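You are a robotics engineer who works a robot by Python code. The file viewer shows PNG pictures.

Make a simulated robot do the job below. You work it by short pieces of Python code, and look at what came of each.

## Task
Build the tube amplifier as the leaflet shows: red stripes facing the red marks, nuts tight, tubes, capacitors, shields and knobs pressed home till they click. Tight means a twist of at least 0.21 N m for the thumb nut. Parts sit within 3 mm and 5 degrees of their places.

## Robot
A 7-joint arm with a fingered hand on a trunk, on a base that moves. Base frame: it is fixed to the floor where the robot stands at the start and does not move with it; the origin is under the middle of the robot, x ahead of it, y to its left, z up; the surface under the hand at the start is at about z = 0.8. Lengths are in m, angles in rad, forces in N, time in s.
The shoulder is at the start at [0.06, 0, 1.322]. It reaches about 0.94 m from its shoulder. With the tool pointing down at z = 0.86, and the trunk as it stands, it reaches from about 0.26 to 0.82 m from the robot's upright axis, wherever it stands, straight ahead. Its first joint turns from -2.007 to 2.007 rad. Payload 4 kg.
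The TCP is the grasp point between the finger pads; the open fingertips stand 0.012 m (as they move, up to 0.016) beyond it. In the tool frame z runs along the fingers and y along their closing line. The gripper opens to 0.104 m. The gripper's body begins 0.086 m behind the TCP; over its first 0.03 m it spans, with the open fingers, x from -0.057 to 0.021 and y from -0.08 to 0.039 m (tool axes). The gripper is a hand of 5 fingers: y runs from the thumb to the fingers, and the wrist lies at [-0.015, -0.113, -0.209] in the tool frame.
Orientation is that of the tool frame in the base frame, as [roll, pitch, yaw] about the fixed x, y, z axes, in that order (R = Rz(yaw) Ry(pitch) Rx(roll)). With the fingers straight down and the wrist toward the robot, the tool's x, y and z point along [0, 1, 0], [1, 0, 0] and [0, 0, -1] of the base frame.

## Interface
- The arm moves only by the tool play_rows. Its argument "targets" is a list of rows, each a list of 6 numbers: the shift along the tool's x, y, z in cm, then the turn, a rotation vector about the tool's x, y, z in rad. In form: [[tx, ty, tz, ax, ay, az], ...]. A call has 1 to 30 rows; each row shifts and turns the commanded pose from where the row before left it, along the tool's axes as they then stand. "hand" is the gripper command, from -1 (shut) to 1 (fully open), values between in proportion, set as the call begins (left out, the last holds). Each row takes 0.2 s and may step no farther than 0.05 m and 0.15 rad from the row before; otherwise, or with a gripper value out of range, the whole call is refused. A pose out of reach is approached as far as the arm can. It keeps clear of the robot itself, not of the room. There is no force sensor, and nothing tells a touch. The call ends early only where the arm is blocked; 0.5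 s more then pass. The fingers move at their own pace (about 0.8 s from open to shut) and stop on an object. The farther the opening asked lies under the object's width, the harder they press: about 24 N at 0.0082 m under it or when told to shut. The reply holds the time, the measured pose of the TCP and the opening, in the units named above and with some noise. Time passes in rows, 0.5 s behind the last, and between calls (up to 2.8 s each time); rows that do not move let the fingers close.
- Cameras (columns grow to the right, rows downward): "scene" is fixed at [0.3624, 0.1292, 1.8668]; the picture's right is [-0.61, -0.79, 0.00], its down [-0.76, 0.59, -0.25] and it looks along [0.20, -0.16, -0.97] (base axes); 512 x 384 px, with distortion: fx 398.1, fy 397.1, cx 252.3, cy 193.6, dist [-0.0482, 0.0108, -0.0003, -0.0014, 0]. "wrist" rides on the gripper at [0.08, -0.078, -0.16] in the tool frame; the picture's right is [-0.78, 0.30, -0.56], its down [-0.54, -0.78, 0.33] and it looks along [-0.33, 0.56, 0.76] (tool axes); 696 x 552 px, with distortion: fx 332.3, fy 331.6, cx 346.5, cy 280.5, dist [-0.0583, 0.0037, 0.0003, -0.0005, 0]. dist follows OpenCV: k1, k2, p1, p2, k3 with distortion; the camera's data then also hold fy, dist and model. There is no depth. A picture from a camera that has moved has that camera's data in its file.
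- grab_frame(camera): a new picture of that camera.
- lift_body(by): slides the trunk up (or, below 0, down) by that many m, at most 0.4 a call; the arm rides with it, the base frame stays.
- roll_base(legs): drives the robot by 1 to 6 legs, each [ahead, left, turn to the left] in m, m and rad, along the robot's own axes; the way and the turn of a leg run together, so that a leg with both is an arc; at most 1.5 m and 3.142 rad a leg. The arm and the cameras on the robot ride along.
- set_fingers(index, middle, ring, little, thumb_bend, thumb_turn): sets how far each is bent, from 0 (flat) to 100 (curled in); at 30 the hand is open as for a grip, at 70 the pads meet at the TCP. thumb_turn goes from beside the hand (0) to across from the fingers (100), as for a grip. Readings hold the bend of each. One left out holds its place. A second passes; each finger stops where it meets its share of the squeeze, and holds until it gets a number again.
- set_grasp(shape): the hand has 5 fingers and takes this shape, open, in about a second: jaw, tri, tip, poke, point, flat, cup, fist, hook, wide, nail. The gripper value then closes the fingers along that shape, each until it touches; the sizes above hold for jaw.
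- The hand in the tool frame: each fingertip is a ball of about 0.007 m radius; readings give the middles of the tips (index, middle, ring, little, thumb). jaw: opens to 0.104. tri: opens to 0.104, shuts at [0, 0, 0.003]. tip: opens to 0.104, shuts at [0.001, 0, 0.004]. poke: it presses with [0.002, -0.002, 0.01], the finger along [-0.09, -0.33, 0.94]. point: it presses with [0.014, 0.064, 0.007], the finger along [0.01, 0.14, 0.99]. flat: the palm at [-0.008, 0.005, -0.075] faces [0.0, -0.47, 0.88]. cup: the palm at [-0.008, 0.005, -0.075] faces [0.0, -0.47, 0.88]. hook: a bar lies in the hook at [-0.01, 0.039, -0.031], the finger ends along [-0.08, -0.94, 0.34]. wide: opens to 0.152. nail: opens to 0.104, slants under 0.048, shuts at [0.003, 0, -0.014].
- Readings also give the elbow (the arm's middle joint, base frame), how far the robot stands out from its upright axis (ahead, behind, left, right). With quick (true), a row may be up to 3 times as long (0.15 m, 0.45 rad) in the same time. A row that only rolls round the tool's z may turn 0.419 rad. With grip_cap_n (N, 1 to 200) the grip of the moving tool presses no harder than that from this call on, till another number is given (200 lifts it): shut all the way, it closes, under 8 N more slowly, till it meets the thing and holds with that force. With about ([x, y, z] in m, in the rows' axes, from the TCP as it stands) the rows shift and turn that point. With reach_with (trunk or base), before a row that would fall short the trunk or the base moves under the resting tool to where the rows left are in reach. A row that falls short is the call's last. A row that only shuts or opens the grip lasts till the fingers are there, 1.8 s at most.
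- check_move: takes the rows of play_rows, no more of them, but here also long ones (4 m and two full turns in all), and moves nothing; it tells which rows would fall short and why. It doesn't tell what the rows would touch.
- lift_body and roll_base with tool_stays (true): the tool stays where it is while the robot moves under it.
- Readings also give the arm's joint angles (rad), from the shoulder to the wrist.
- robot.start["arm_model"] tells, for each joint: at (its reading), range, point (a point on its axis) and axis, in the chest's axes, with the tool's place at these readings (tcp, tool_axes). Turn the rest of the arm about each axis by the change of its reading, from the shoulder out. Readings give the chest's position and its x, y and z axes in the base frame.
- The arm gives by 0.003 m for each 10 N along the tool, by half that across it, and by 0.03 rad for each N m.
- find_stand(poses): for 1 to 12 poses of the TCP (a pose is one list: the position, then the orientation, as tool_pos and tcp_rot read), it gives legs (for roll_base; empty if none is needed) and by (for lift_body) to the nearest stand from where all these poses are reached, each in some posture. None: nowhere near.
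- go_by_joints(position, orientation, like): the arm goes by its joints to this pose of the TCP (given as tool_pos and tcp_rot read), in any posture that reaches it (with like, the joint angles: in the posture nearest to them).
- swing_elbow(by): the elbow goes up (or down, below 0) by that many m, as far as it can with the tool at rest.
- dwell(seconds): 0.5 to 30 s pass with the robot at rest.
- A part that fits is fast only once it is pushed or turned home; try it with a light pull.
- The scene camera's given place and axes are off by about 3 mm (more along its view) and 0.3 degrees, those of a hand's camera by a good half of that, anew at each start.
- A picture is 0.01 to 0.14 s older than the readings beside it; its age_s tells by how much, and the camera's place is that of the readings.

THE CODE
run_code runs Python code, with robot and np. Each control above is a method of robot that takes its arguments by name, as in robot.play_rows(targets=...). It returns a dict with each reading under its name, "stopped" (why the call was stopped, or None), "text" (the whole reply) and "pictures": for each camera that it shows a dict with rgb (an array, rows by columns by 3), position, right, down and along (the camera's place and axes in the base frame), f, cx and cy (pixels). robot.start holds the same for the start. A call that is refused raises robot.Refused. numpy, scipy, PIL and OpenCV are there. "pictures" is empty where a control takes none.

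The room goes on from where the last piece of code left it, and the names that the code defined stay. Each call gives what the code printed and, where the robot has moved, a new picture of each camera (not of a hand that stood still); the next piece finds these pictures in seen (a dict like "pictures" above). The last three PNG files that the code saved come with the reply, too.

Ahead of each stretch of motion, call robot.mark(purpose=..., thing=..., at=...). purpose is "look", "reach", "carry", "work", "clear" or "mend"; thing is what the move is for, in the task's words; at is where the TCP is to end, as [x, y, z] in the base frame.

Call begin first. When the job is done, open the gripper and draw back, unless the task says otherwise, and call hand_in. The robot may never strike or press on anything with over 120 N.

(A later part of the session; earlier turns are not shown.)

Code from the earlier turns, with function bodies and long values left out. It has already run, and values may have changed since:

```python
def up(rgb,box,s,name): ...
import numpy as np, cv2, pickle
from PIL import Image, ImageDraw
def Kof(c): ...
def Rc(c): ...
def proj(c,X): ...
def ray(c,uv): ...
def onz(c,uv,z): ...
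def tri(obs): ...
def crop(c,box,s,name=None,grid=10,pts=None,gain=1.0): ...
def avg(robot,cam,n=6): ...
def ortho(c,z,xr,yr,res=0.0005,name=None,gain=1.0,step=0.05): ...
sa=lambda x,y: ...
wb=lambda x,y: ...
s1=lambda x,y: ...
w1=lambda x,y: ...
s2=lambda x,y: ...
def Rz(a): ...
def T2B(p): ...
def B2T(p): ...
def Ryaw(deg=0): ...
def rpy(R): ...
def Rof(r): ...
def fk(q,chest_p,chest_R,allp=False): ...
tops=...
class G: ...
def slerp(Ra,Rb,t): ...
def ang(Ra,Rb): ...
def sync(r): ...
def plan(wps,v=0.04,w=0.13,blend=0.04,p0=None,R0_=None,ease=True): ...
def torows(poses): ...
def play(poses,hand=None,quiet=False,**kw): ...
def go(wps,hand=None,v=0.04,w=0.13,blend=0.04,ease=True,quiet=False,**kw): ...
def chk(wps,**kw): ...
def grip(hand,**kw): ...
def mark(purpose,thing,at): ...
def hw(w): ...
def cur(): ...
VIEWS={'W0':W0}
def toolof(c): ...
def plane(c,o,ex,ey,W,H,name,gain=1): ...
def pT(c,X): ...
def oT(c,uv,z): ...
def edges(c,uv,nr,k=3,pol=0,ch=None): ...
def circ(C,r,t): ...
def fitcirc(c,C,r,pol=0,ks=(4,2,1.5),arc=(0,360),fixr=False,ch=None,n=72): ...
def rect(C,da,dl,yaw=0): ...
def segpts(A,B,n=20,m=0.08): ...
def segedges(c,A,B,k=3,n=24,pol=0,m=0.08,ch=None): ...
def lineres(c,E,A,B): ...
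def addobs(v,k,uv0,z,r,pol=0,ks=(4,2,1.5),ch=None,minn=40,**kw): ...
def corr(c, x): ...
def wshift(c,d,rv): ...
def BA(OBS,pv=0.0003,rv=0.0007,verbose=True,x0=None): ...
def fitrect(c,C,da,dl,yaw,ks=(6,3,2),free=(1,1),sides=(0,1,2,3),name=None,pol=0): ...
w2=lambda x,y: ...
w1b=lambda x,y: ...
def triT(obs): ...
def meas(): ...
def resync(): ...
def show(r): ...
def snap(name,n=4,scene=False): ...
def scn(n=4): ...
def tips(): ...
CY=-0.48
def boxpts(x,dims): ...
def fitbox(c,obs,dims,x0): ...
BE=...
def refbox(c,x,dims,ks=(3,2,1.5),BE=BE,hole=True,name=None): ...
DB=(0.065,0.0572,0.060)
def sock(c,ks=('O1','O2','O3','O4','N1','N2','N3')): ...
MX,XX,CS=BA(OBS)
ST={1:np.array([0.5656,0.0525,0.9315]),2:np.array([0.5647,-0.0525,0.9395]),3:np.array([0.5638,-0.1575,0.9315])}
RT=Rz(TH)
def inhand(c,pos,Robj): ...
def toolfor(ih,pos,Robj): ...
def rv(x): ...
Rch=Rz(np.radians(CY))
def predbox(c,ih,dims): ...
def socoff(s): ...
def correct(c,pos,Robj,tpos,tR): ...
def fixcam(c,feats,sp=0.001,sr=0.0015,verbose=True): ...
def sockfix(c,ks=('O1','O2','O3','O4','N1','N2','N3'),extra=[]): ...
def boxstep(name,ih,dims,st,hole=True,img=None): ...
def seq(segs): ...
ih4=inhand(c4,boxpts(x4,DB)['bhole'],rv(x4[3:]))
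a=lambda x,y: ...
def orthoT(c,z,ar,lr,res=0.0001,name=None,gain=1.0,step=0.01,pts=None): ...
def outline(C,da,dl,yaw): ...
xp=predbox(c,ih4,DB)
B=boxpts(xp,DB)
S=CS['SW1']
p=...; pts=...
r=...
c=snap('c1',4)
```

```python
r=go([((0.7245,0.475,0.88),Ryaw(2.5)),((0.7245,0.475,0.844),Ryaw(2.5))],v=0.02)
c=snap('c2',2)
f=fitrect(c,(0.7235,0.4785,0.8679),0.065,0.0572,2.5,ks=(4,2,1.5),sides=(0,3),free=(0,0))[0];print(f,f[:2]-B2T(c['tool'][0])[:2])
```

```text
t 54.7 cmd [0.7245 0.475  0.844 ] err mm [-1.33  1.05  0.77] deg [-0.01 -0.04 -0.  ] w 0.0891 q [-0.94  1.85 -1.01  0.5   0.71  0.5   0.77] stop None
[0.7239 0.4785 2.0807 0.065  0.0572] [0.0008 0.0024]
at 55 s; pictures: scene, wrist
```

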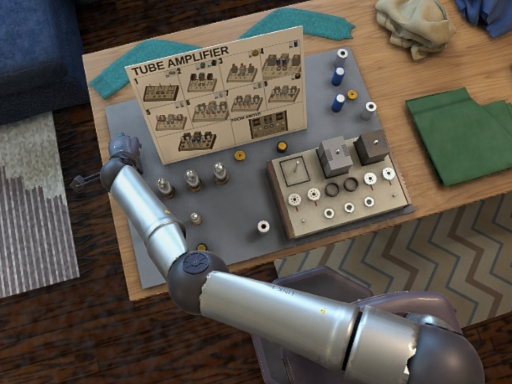

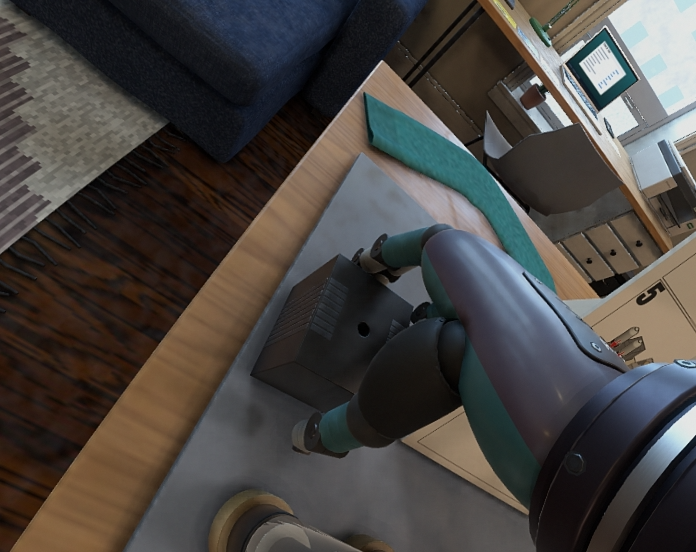

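```python
r=play([(T2B(cur()+[0.0005,0.002,0]),G.R)],hand=-1,quiet=True);r=grip(-1);tips()
mark('carry','second black transformer',(0.566,0.0525,0.895))
poses=[(T2B(cur()+[0,0,z]),G.R) for z in(0.003,0.010,0.024)]
poses+=plan([(T2B((0.724,0.477,0.99)),Ryaw(2.5)),(T2B((0.62,0.43,0.995)),Ryaw(1.5)),(T2B((0.565,0.15,0.995)),Ryaw(CY)),(T2B((0.564,0.053,0.992)),Ryaw(CY)),(T2B((0.564,0.053,0.978)),Ryaw(CY))],v=0.035,blend=0.05,p0=poses[-1][0])
r=play(poses);tips()
c=sockfix(snap('c3',4))
ihn=(np.array([0.0,0.0005,0.037]),Ryaw(0).T@RT)
x=refbox(c,predbox(c,ihn,DB),DB,ks=(8,5,3,2,1.5),name='a.png');b=boxpts(x,DB)['bhole'];ih=inhand(c,b,rv(x[3:]));print(ih[0],(b-ST[1])*1e3)
```

```text
t 57.0 cmd [0.725 0.477 0.844] err mm [-3.04  1.27  2.47] deg [-0.09  0.04  0.04] w 0.0562 q [-0.93  1.84 -1.01  0.49  0.71  0.51  0.78] stop None
[45.0, 46.0, 100.0, 100.0, 52.0, 100.0] [[0.009, 0.0388, 0.0049], [-0.0083, 0.0395, 0.003], [0.0003, -0.0361, 0.0029]]
t 62.0 cmd [0.564 0.053 0.978] err mm [-0.42  0.14  2.37] deg [0.21 0.03 0.07] w 0.0547 q [-0.07  0.92 -0.12  2.11 -0.18 -0.55  0.22] stop None
[46.0, 46.0, 100.0, 100.0, 52.0, 100.0] [[0.0093, 0.0384, 0.0041], [-0.009, 0.0388, 0.0038], [-0.0009, -0.0363, 0.003]]
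fix n 3 rms 0.02 true-cmd mm [0.58 0.79 2.47] [0.21 0.01 0.12]
top [0.5635 0.0541 1.0025] bottom [0.5642 0.0533 0.9425] rot deg [-0.71 -0.72  0.39] res 0.13 sd [0.09 0.1  0.2  0.09 0.07 0.06]
[-0.0006 -0.0003  0.0379] [-1.8513  0.8319 11.0494]
at 62 s; pictures: scene, wrist, a.png
```

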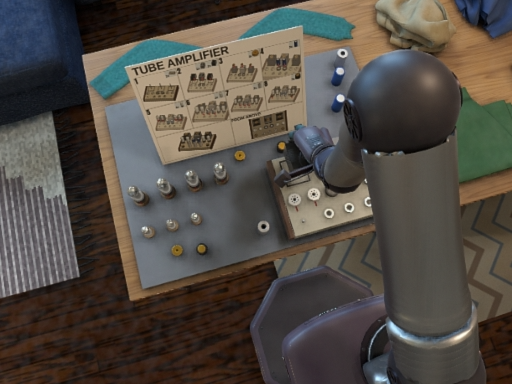

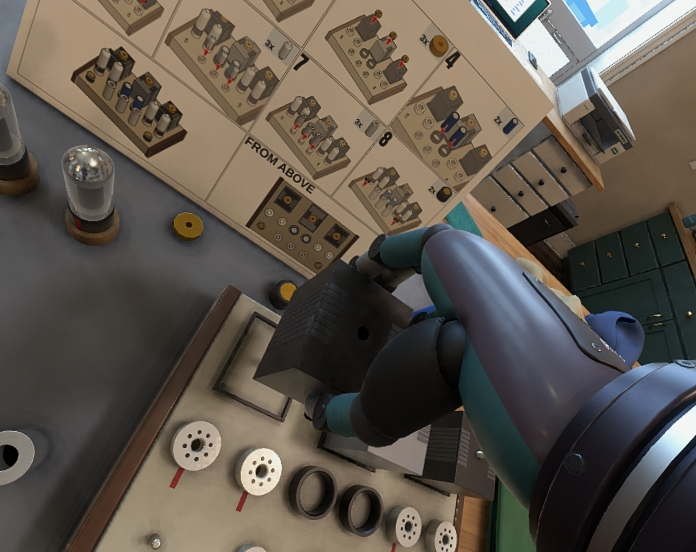

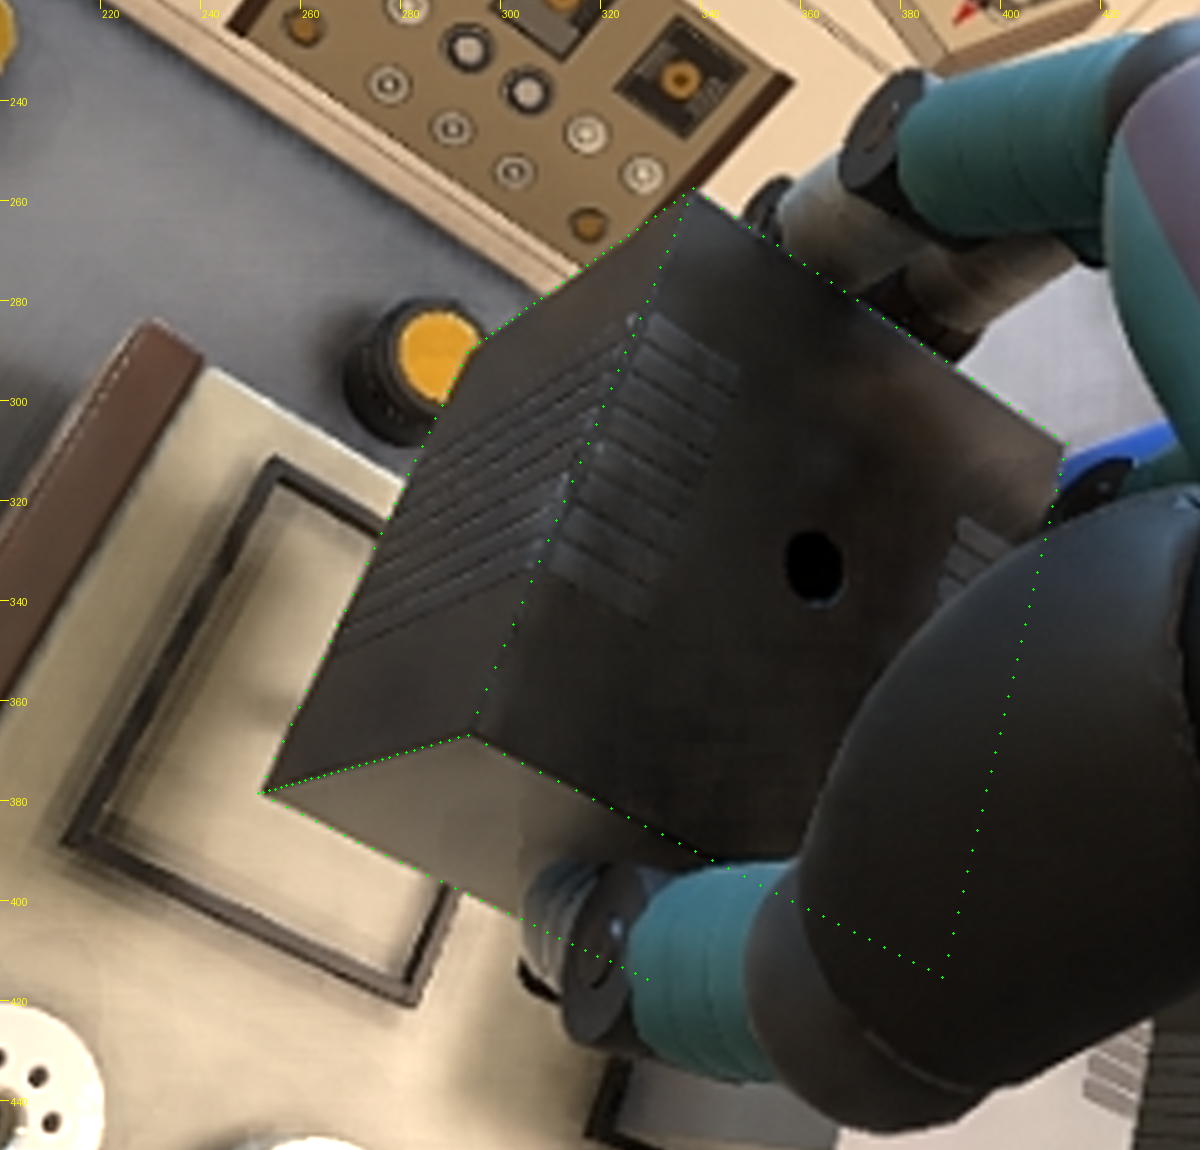

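```python
AIM=np.array([-0.0006,0,0])
p,R=correct(c,b,rv(x[3:]),ST[1]+AIM+[0,0,0.0055],Rch)
r=play(seq([(p,R,0.004),(p,R,0.004)]))
c,x,b,ih=boxstep('c4',ih,DB,ST[1]+AIM)
```

```text
t 63.7 cmd [0.5657 0.0517 0.9724] err mm [1.49 0.13 0.89] deg [ 0.23 -0.09  0.26] w 0.0547 q [-0.04  0.95 -0.1   2.09 -0.19 -0.54  0.23] stop None
fix n 3 rms 0.05 true-cmd mm [ 1.24 -0.51  0.48] [ 0.22 -0.08  0.34]
top [0.5661 0.0517 0.9949] bottom [0.5662 0.0519 0.9349] rot deg [ 0.18 -0.11 -1.18] res 0.11 sd [0.07 0.09 0.15 0.09 0.06 0.06]
ih [ 0.     -0.0003  0.0381] off mm [ 0.6834 -0.6441  3.3726]
at 64 s; pictures: scene, wrist
```

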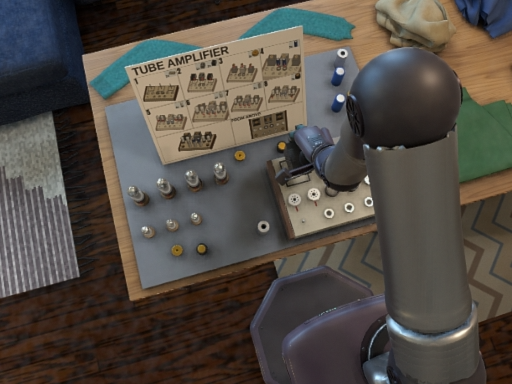

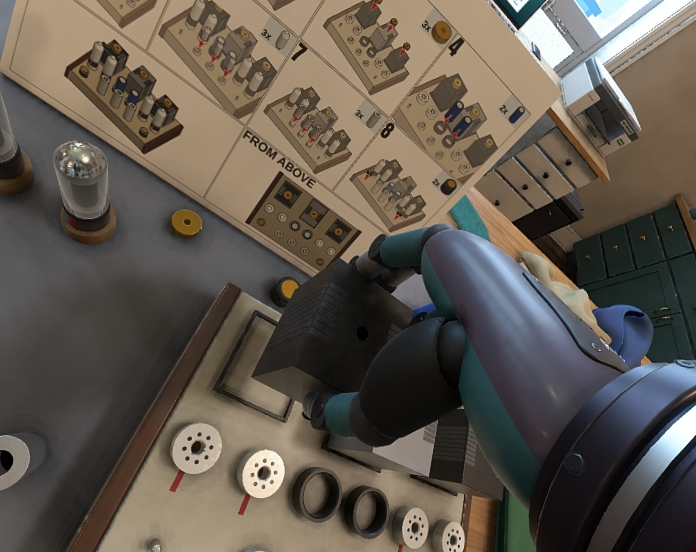

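```python
p,R=correct(c,b,rv(x[3:]),ST[1]+AIM+[0,0,0.002],Rch)
r=play(seq([(p,R,0.003),(p+[0,0,-0.009],R,0.004),(p+[0,0,-0.060],R,0.014),(p+[0,0,-0.067],R,0.007),(p+[0,0,-0.067],R,0.007)]))
ihc=ih
c=sockfix(snap('c5',4));xp=predbox(c,ihc,DB);B=boxpts(xp,DB);print(xp[:3],np.degrees(xp[3:]),B['bhole']-ST[1]-AIM)
BE2=[e for e in BE if not(e[0][0]=='b' and e[1][0]=='b')]
x=refbox(c,xp,DB,ks=(2.5,2,1.5),hole=False)
crop(c,(220,230,440,440),6,'a.png',gain=3,pts=np.vstack([pT(c,segpts(B[a_],B[b_],15,0)) for a_,b_,_,_ in BE]))
orthoT(c,B['bhole'][2],(0.522,0.607),(0.02,0.09),res=0.0001,gain=2.8,pts=outline(ST[1],0.065,0.0572,CY),name='b.png')
```

```text
t 66.0 cmd [0.5651 0.0525 0.9041] err mm [ 0.63  0.41 -1.37] deg [ 0.29 -0.2   0.15] w 0.0539 q [-0.06  1.17 -0.11  1.98 -0.15 -0.65  0.22] stop None
fix n 2 rms 0.04 true-cmd mm [ 0.03  0.53 -0.17] [ 0.28 -0.19  0.1 ]
[0.5642 0.0535 0.9258] [ 0.0667 -0.1158 -0.7126] [-0.0011  0.0011 -0.0656]
top [0.5642 0.0532 0.9258] bottom [0.5642 0.0531 0.8658] rot deg [-0.06  0.    0.36] res 0.15 sd [0.09 0.08 0.2  0.07 0.07 0.07]
at 66 s; pictures: scene, wrist, a.png, b.png
```

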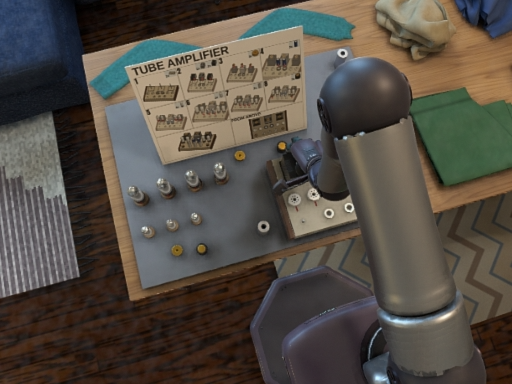

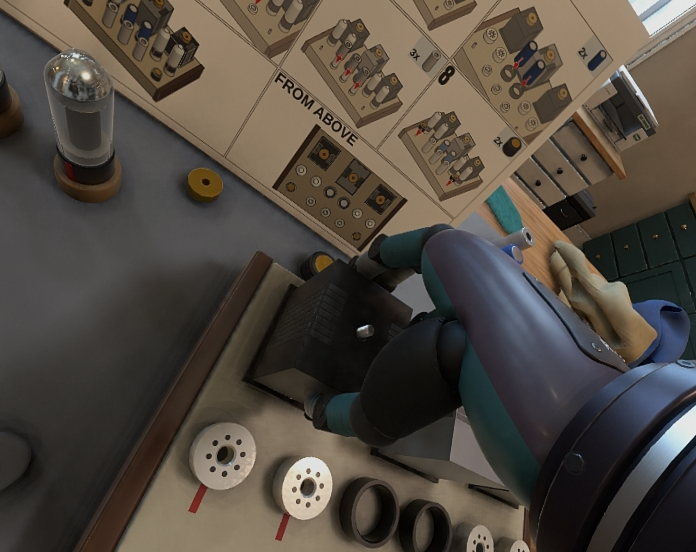

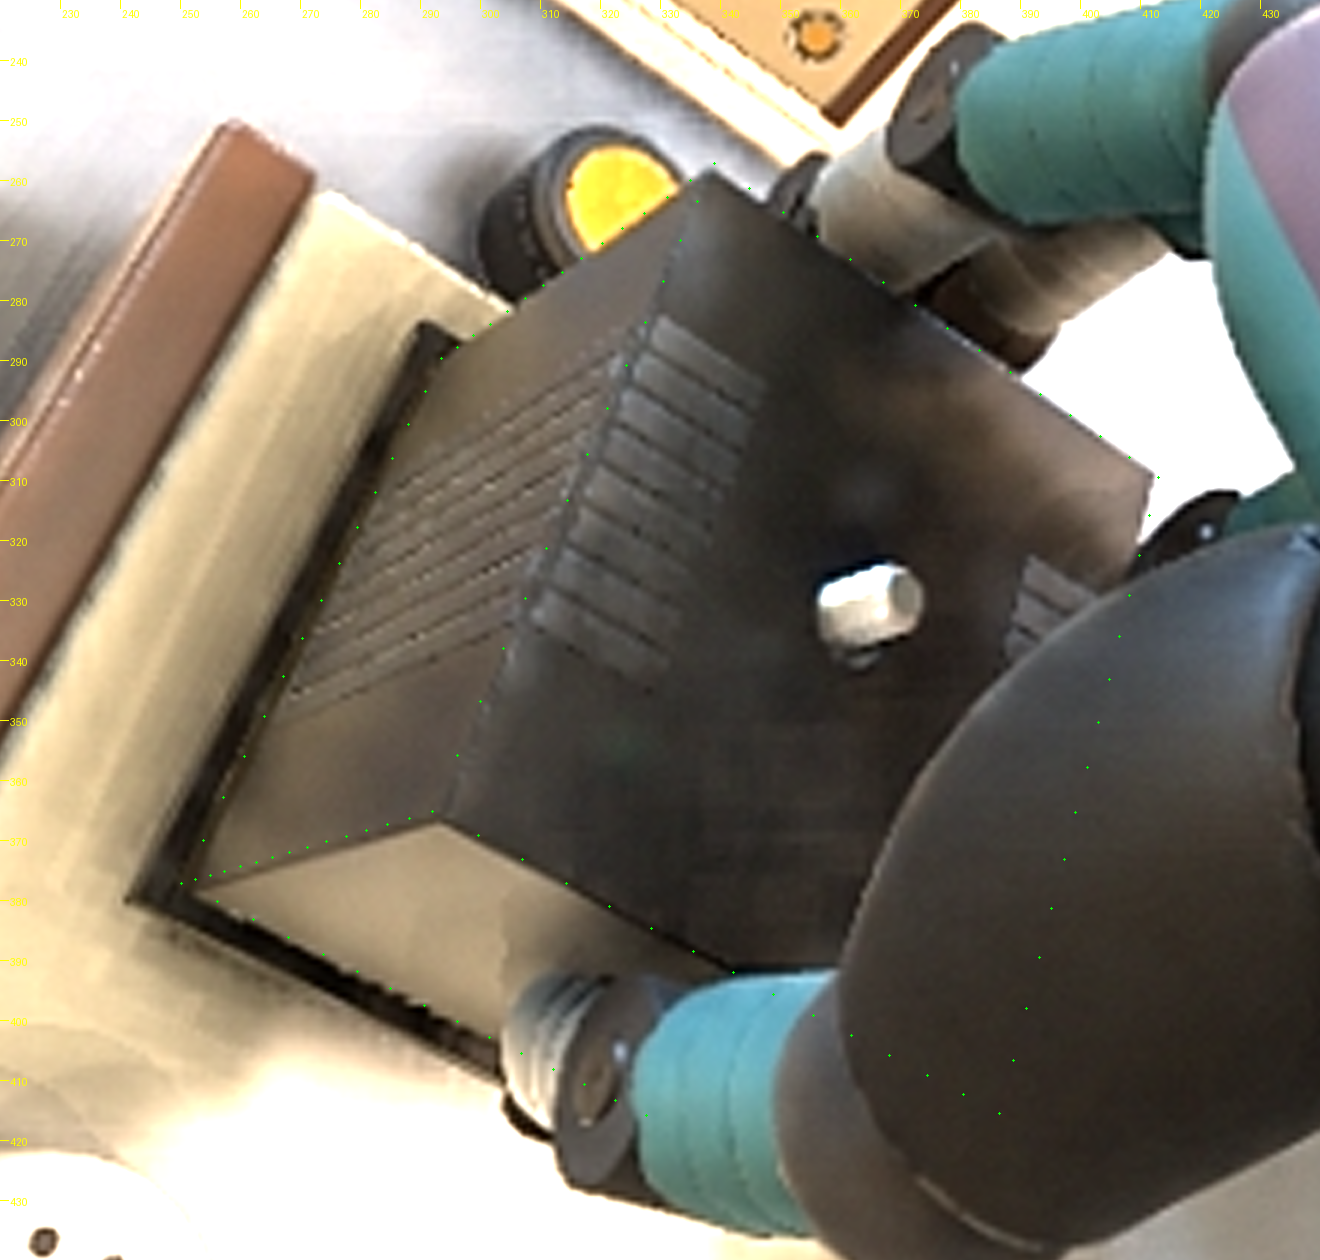

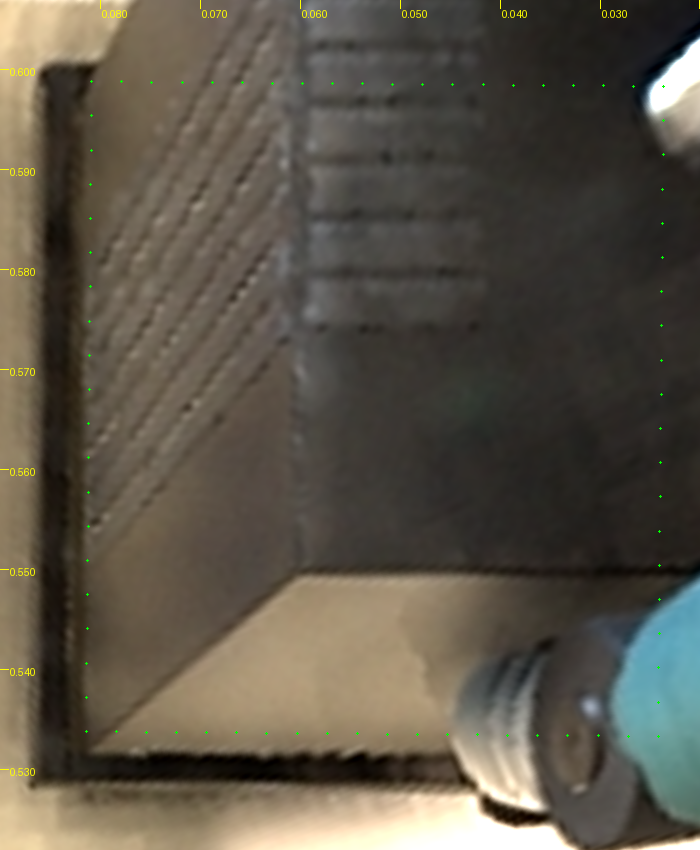

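```python
b=boxpts(x,DB)['bhole'];ihc=inhand(c,b,rv(x[3:]))
p,R=correct(c,b,rv(x[3:]),np.r_[(ST[1]+AIM)[:2],b[2]-0.002],Rch)
r=play(seq([(p,R,0.003),(p,R,0.003)]))
c=sockfix(snap('c6',4));xp=predbox(c,ihc,DB);B=boxpts(xp,DB);print(xp[:3],np.degrees(xp[3:]),B['bhole']-ST[1]-AIM)
x=refbox(c,xp,DB,ks=(2.5,2,1.5),hole=False)
orthoT(c,B['bhole'][2],(0.522,0.607),(0.02,0.09),res=0.0001,gain=2.8,pts=outline(ST[1]+AIM,0.065,0.0572,CY),name='b.png')
```

```text
t 66.8 cmd [0.5663 0.0518 0.9021] err mm [ 0.45 -0.22 -0.08] deg [ 0.1  -0.12  0.24] w 0.0539 q [-0.06  1.17 -0.11  1.97 -0.14 -0.64  0.22] stop None
fix n 2 rms 0.01 true-cmd mm [-0.02  0.58 -0.19] [ 0.12 -0.11  0.25]
[0.5655 0.0526 0.9238] [-0.1644  0.0782 -0.3367] [-0.0001 -0.0001 -0.0677]
top [0.5656 0.0529 0.9235] bottom [0.5656 0.0519 0.8635] rot deg [-0.87 -0.05 -0.27] res 0.21 sd [0.08 0.08 0.18 0.09 0.07 0.06]
at 67 s; pictures: scene, wrist, b.png
```

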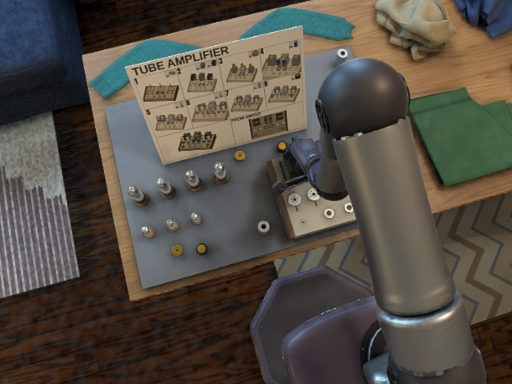

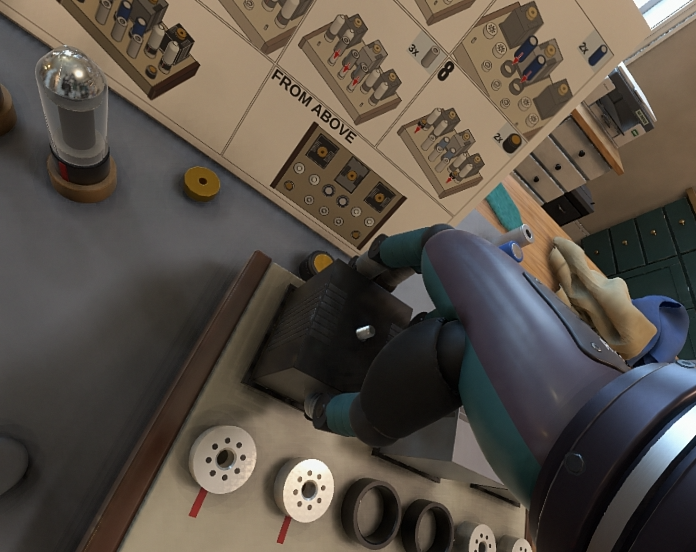

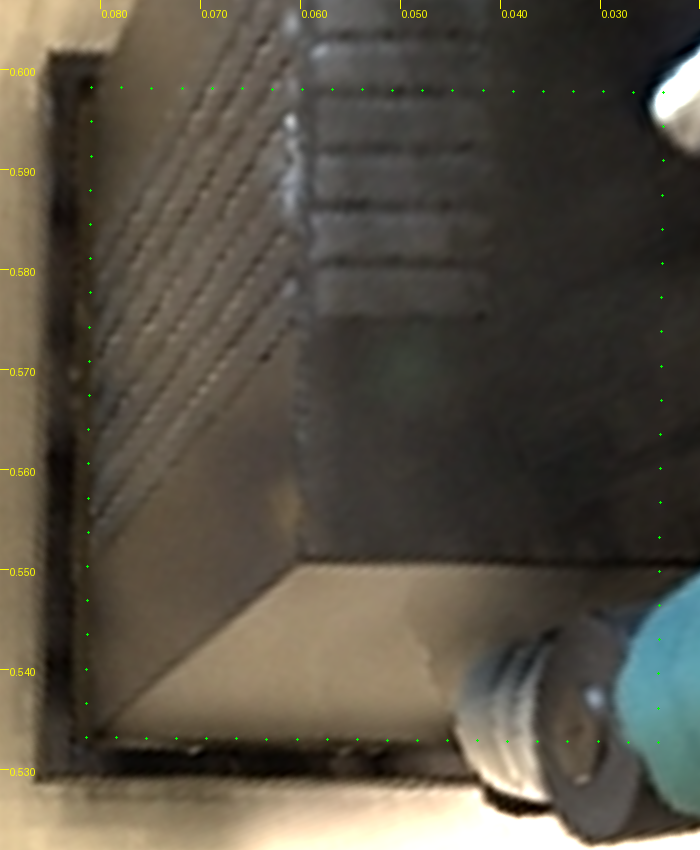

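```python
p=cur()+[0,0.0003,0]
r=play(seq([(p,None,0.002),(p+[0,0,-0.008],None,0.002)]))
c=sockfix(snap('c7',4));xp=predbox(c,ihc,DB);B=boxpts(xp,DB);print(xp[:3],np.degrees(xp[3:]),B['bhole']-ST[1]-AIM)
crop(c,(220,230,440,440),5,'a.png',gain=3,pts=np.vstack([pT(c,segpts(B[a_],B[b_],15,0)) for a_,b_,_,_ in BE]))
```

```text
t 68.1 cmd [0.5663 0.0521 0.8941] err mm [1.48 1.31 5.76] deg [ 0.16 -0.53  0.35] w 0.0536 q [-0.07  1.18 -0.11  1.97 -0.13 -0.65  0.22] stop None
fix n 2 rms 0.02 true-cmd mm [0.18 1.   5.54] [ 0.17 -0.51  0.3 ]
[0.5655 0.0533 0.9215] [-0.1122 -0.3213 -0.282 ] [ 0.0004  0.0007 -0.07  ]
at 68 s; pictures: scene, wrist, a.png
```

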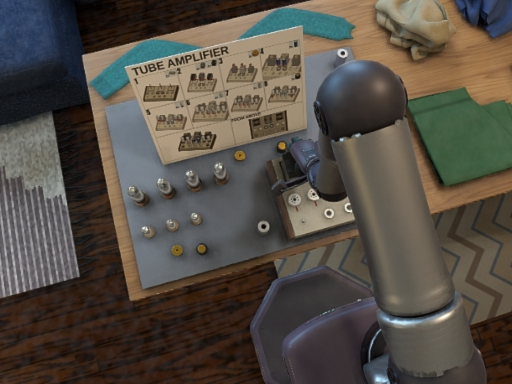

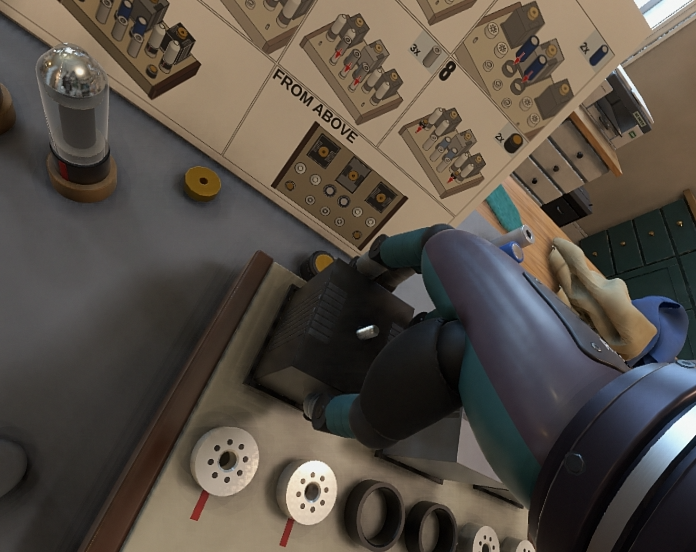

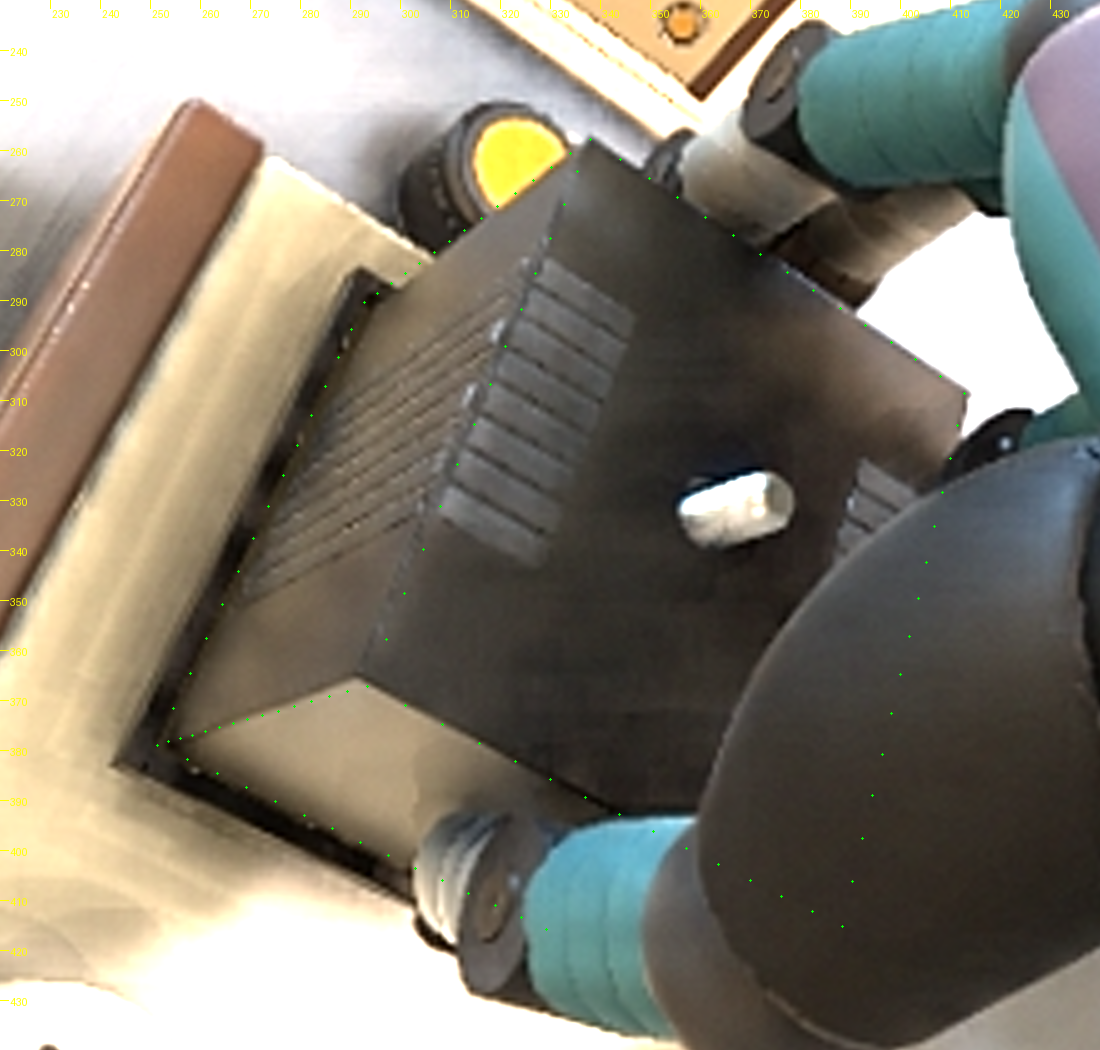

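```python
x=refbox(c,xp,DB,ks=(3,2,1.5),hole=False,BE=BE2)
ims=[orthoT(cc,0.8612,(0.522,0.607),(0.045,0.09),res=0.0001,gain=3,pts=outline(ST[1]+AIM,0.065,0.0572,CY)) for cc in(c,sockfix(VIEWS['g5']))]
ims.append(orthoT(sockfix(VIEWS['b12']),0.8612,(0.5202,0.6052),(-0.165,-0.12),res=0.0001,gain=3,pts=outline(ST[3]+AIM,0.065,0.0572,CY)))
Image.fromarray(np.hstack([np.array(i)[:848] for i in ims])).save('a.png')
```

```text
top [0.565  0.0545 0.9231] bottom [0.565  0.0525 0.8631] rot deg [-1.95 -0.02 -1.07] res 0.15 sd [0.2  0.17 0.4  0.13 0.23 0.12]
fix n 5 rms 0.03 true-cmd mm [ 1.45 -0.61 -0.39] [ 0.01 -0.1   0.49]
fix n 2 rms 0.02 true-cmd mm [0.95 1.16 1.4 ] [-0.02 -0.26  0.21]
at 68 s; pictures: a.png
```

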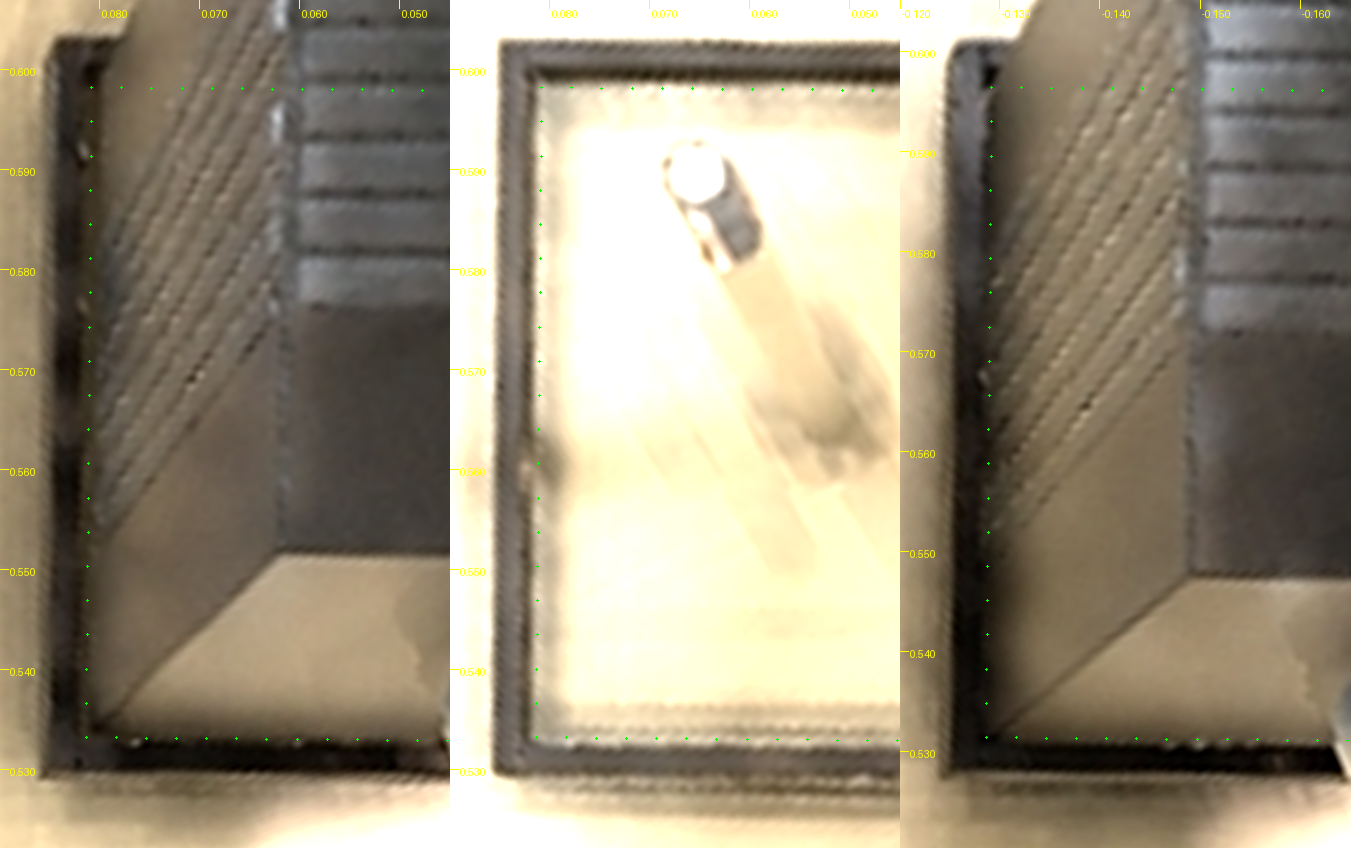

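```python
mark('mend','second black transformer',(0.566,0.053,0.895))
p0=cur();p=p0+[-0.0002,0.0007,0];R=RT@rv(np.radians([0.4,0,0.3]))@RT.T@G.R
r=play(seq([(p0+[0,0,0.0075],None,0.004),(p+[0,0,0.008],R,0.002),(p+[0,0,0.008],R,0.002),(p+[0,0,0.008],R,0.002),(p,R,0.002)]))
c=sockfix(snap('c8',4));xp=predbox(c,ihc,DB);B=boxpts(xp,DB);print(xp[:3],np.degrees(xp[3:]),B['bhole']-ST[1]-AIM)
x=refbox(c,xp,DB,ks=(3,2,1.5),hole=False,BE=BE2)
orthoT(c,0.8612,(0.522,0.607),(0.02,0.09),res=0.0001,gain=3,pts=outline(ST[1]+AIM,0.065,0.0572,CY),name='b.png')
```

```text
t 70.2 cmd [0.5661 0.0528 0.8941] err mm [ 0.47 -0.57  4.33] deg [ 0.08 -0.45  0.12] w 0.0534 q [-0.06  1.18 -0.1   1.97 -0.14 -0.66  0.22] stop None
fix n 2 rms 0.04 true-cmd mm [0.06 0.43 5.29] [ 0.08 -0.44  0.06]
[0.5652 0.0533 0.9213] [ 0.1955 -0.2509 -0.2188] [-0.      0.001  -0.0702]
top [0.5646 0.0543 0.9225] bottom [0.5648 0.0522 0.8625] rot deg [-1.96 -0.18 -0.42] res 0.18 sd [0.17 0.16 0.35 0.14 0.22 0.11]
at 70 s; pictures: scene, wrist, b.png
```

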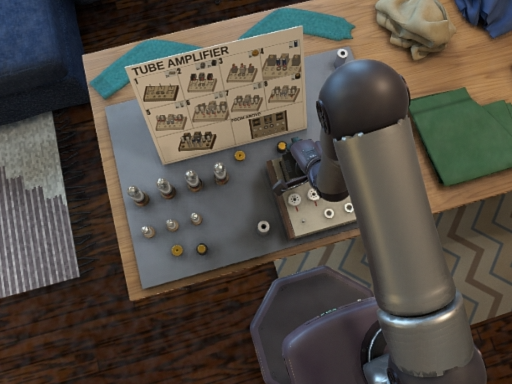

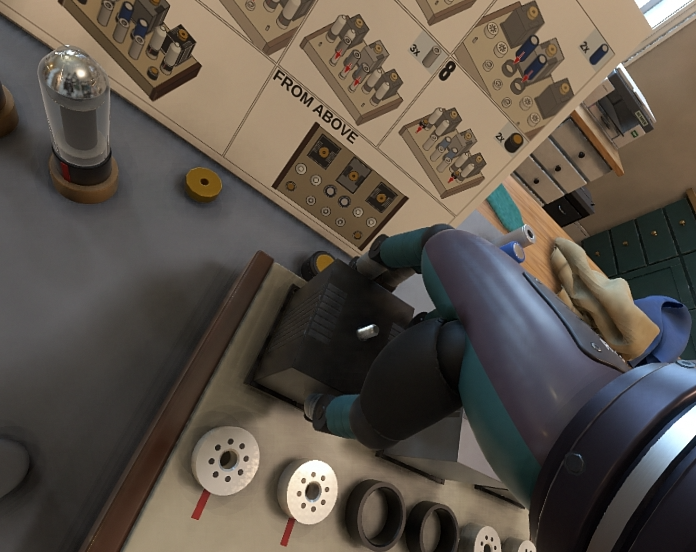

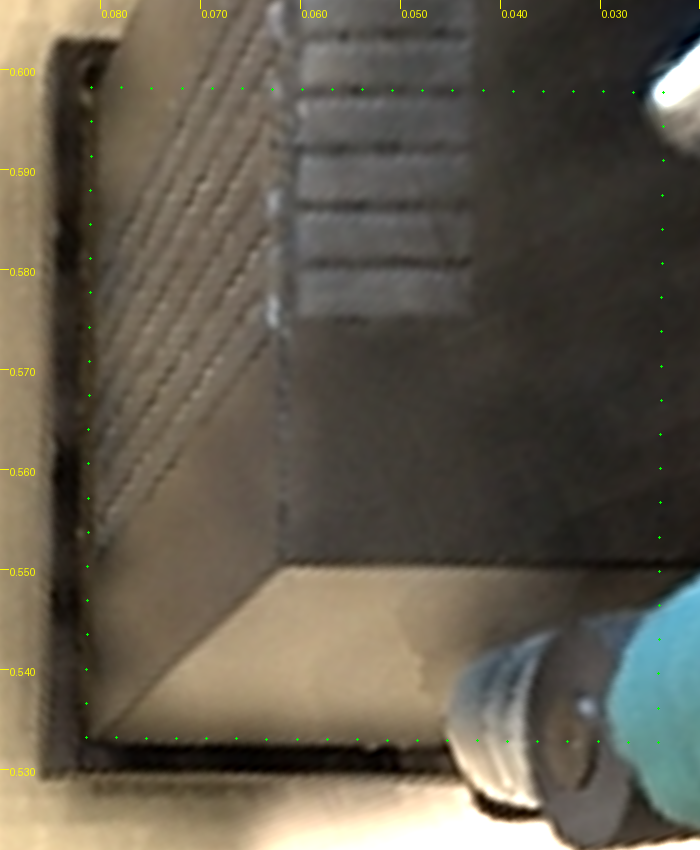

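```python
p0=cur();p=p0+[0.0002,0.0004,0];R=RT@rv(np.radians([0.6,0,0]))@RT.T@G.R
r=play(seq([(p0+[0,0,0.0075],None,0.004),(p+[0,0,0.008],R,0.002),(p+[0,0,0.008],R,0.002)]))
c=sockfix(snap('c9',4));xp=predbox(c,ihc,DB);B=boxpts(xp,DB);print(xp[:3],np.degrees(xp[3:]),B['bhole']-ST[1]-AIM)
x=refbox(c,xp,DB,ks=(3,2,1.5),hole=False,BE=BE2)
orthoT(c,B['bhole'][2],(0.522,0.607),(0.02,0.09),res=0.0001,gain=3,pts=outline(ST[1]+AIM,0.065,0.0572,CY),name='b.png')
```

```text
t 71.4 cmd [0.5663 0.0532 0.9021] err mm [ 1.13  0.91 -1.15] deg [ 0.02 -0.12  0.18] w 0.0535 q [-0.05  1.17 -0.1   1.97 -0.16 -0.65  0.22] stop None
fix n 2 rms 0.01 true-cmd mm [-0.08  0.57 -0.78] [ 0.01 -0.1   0.16]
[0.5654 0.0537 0.9232] [ 0.7263  0.0999 -0.117 ] [-0.0002  0.0019 -0.0683]
top [0.5644 0.0545 0.924 ] bottom [0.5641 0.0539 0.864 ] rot deg [-0.5   0.31 -0.66] res 0.13 sd [0.17 0.14 0.33 0.12 0.18 0.1 ]
at 71 s; pictures: scene, wrist, b.png
```

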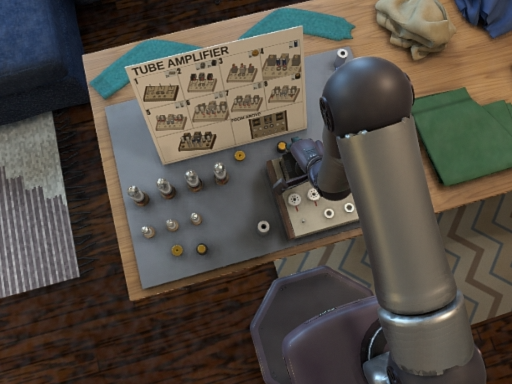

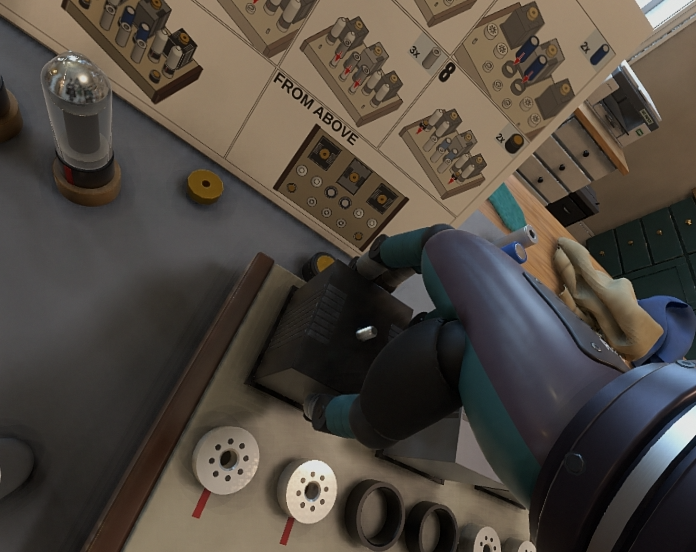

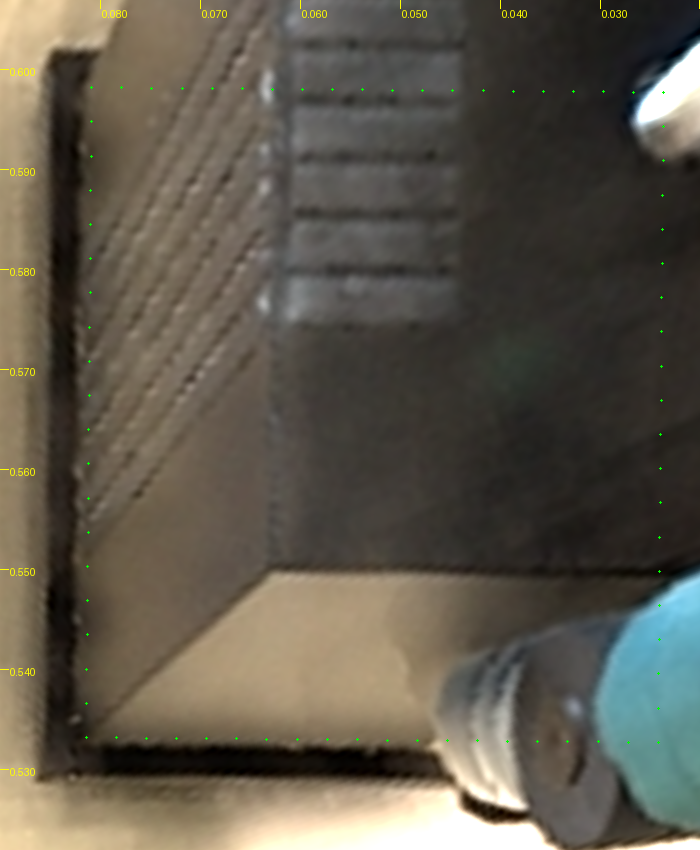

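```python
p=cur()+[0.0004,-0.0006,0]
r=play(seq([(p,None,0.002),(p,None,0.002),(p+[0,0,-0.008],None,0.002)]))
c=sockfix(snap('c10',4));xp=predbox(c,ihc,DB);B=boxpts(xp,DB);print(xp[:3],np.degrees(xp[3:]),B['bhole']-ST[1]-AIM)
x=refbox(c,xp,DB,ks=(3,2,1.5),hole=False,BE=BE2)
orthoT(c,0.8612,(0.522,0.607),(0.02,0.09),res=0.0001,gain=3,pts=outline(ST[1]+AIM,0.065,0.0572,CY),name='b.png')
```

```text
t 72.9 cmd [0.5667 0.0526 0.8941] err mm [-0.28 -0.08  2.27] deg [ 0.08 -0.27  0.18] w 0.0535 q [-0.04  1.19 -0.1   1.96 -0.16 -0.66  0.22] stop None
fix n 2 rms 0.02 true-cmd mm [-0.25  0.24  2.32] [ 0.08 -0.27  0.16]
[0.5656 0.0527 0.9183] [ 0.8039 -0.077  -0.1222] [ 0.0002  0.001  -0.0732]
top [0.5647 0.0535 0.9191] bottom [0.5646 0.0535 0.8591] rot deg [-0.09  0.06 -1.05] res 0.18 sd [0.2  0.17 0.42 0.12 0.23 0.12]
at 73 s; pictures: scene, wrist, b.png
```

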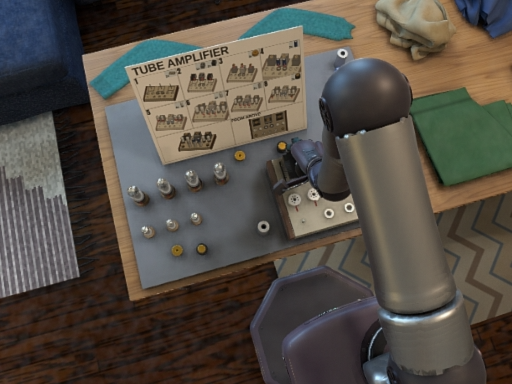

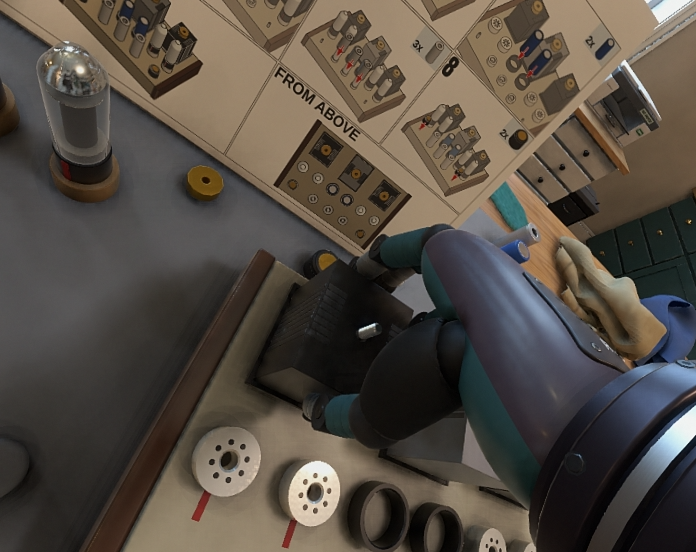

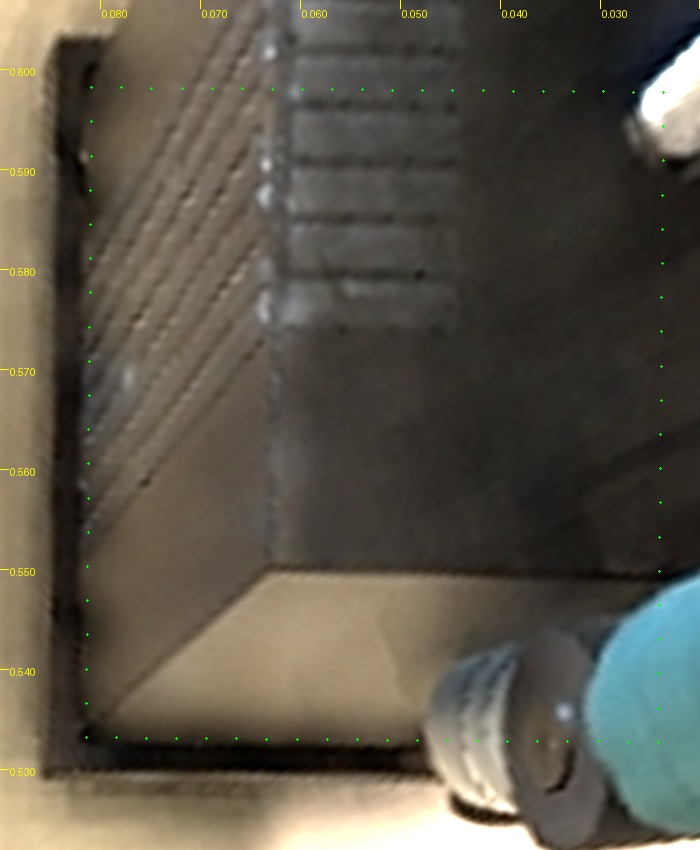

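```python
for v in['c10','c5','g7']:
    c=sockfix(VIEWS[v]);f=fitcirc(c,XX['nutA'],0.003,1,(2,1.5));g=fitcirc(c,XX['nutA'],0.014,0,(3,1.5),arc=(-70,70));print(v,f['C'],f['r'],g['C'],g['r'])
c=sockfix(VIEWS['c10']);uv=pT(c,XX['nutA'])[0];t=np.linspace(0,6.28,36)
crop(c,(uv[0]-30,uv[1]-25,uv[0]+30,uv[1]+30),14,'a.png',gain=2,pts=np.vstack([pT(c,circ(XX['nutA'],0.0145,t)),pT(c,circ(XX['nutA']-[0,0,0.015],0.0145,t))]))
def chkroll(p,y0,y1,step=20):
    ys=np.linspace(0,y0,max(2,int(abs(y0)/40)+1))[1:]
    w=[(p,Ryaw(0))]+[(p,Ryaw(y)) for y in ys]+[(p,Ryaw(y)) for y in np.arange(y0-step,y1-1,-step)]
    print(p,[0]+list(np.round(ys))+list(np.arange(y0-step,y1-1,-step)));chk(w)
for k in(1,2,3): chkroll((ST[k][0],ST[k][1],0.94),160,-160)
```

```text
fix n 2 rms 0.02 true-cmd mm [-0.25  0.24  2.32] [ 0.08 -0.27  0.16]
c10 [0.6626 0.1769 0.8229] 0.0030640376175348873 [0.6625 0.177  0.8229] 0.01385563391327804
fix n 2 rms 0.04 true-cmd mm [ 0.03  0.53 -0.17] [ 0.28 -0.19  0.1 ]
c5 [0.6625 0.1768 0.8229] 0.0031037651765166217 [0.6629 0.1769 0.8229] 0.013407685302680269
fix n 3 rms 0.02 true-cmd mm [1.9  0.22 1.88] [ 0.04 -0.    0.2 ]
g7 [0.6626 0.1769 0.8229] 0.003060341987463413 [0.6625 0.1768 0.8229] 0.013916766957429084
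fix n 2 rms 0.02 true-cmd mm [-0.25  0.24  2.32] [ 0.08 -0.27  0.16]
(np.float64(0.5660999999999999), np.float64(0.0525), 0.94) [0, np.float64(40.0), np.float64(80.0), np.float64(120.0), np.float64(160.0), np.int64(140), np.int64(120), np.int64(100), np.int64(80), np.int64(60), np.int64(40), np.int64(20), np.int64(0), np.int64(-20), np.int64(-40), np.int64(-60), np.int64(-80), np.int64(-100), np.int64(-120), np.int64(-140), np.int64(-160)]
every row is in reach
fingertips at the last pose, as now bent (base frame): [[0.507, -0.168, 0.936], [0.507, -0.15, 0.937], [0.55, -0.136, 1.006], [0.551, -0.124, 1.011], [0.582, -0.161, 0.937]]
(np.float64(0.5651999999999999), np.float64(-0.0525), 0.94) [0, np.float64(40.0), np.float64(80.0), np.float64(120.0), np.float64(160.0), np.int64(140), np.int64(120), np.int64(100), np.int64(80), np.int64(60), np.int64(40), np.int64(20), np.int64(0), np.int64(-20), np.int64(-40), np.int64(-60), np.int64(-80), np.int64(-100), np.int64(-120), np.int64(-140), np.int64(-160)]
every row is in reach
fingertips at the last pose, as now bent (base frame): [[0.468, -0.266, 0.935], [0.468, -0.248, 0.936], [0.51, -0.233, 1.006], [0.512, -0.221, 1.011], [0.543, -0.259, 0.937]]
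(np.float64(0.5642999999999999), np.float64(-0.1575), 0.94) [0, np.float64(40.0), np.float64(80.0), np.float64(120.0), np.float64(160.0), np.int64(140), np.int64(120), np.int64(100), np.int64(80), np.int64(60), np.int64(40), np.int64(20), np.int64(0), np.int64(-20), np.int64(-40), np.int64(-60), np.int64(-80), np.int64(-100), np.int64(-120), np.int64(-140), np.int64(-160)]
every row is in reach
fingertips at the last pose, as now bent (base frame): [[0.428, -0.363, 0.935], [0.429, -0.345, 0.936], [0.471, -0.33, 1.005], [0.472, -0.318, 1.01], [0.503, -0.356, 0.936]]
at 73 s; pictures: scene, wrist, a.png
```

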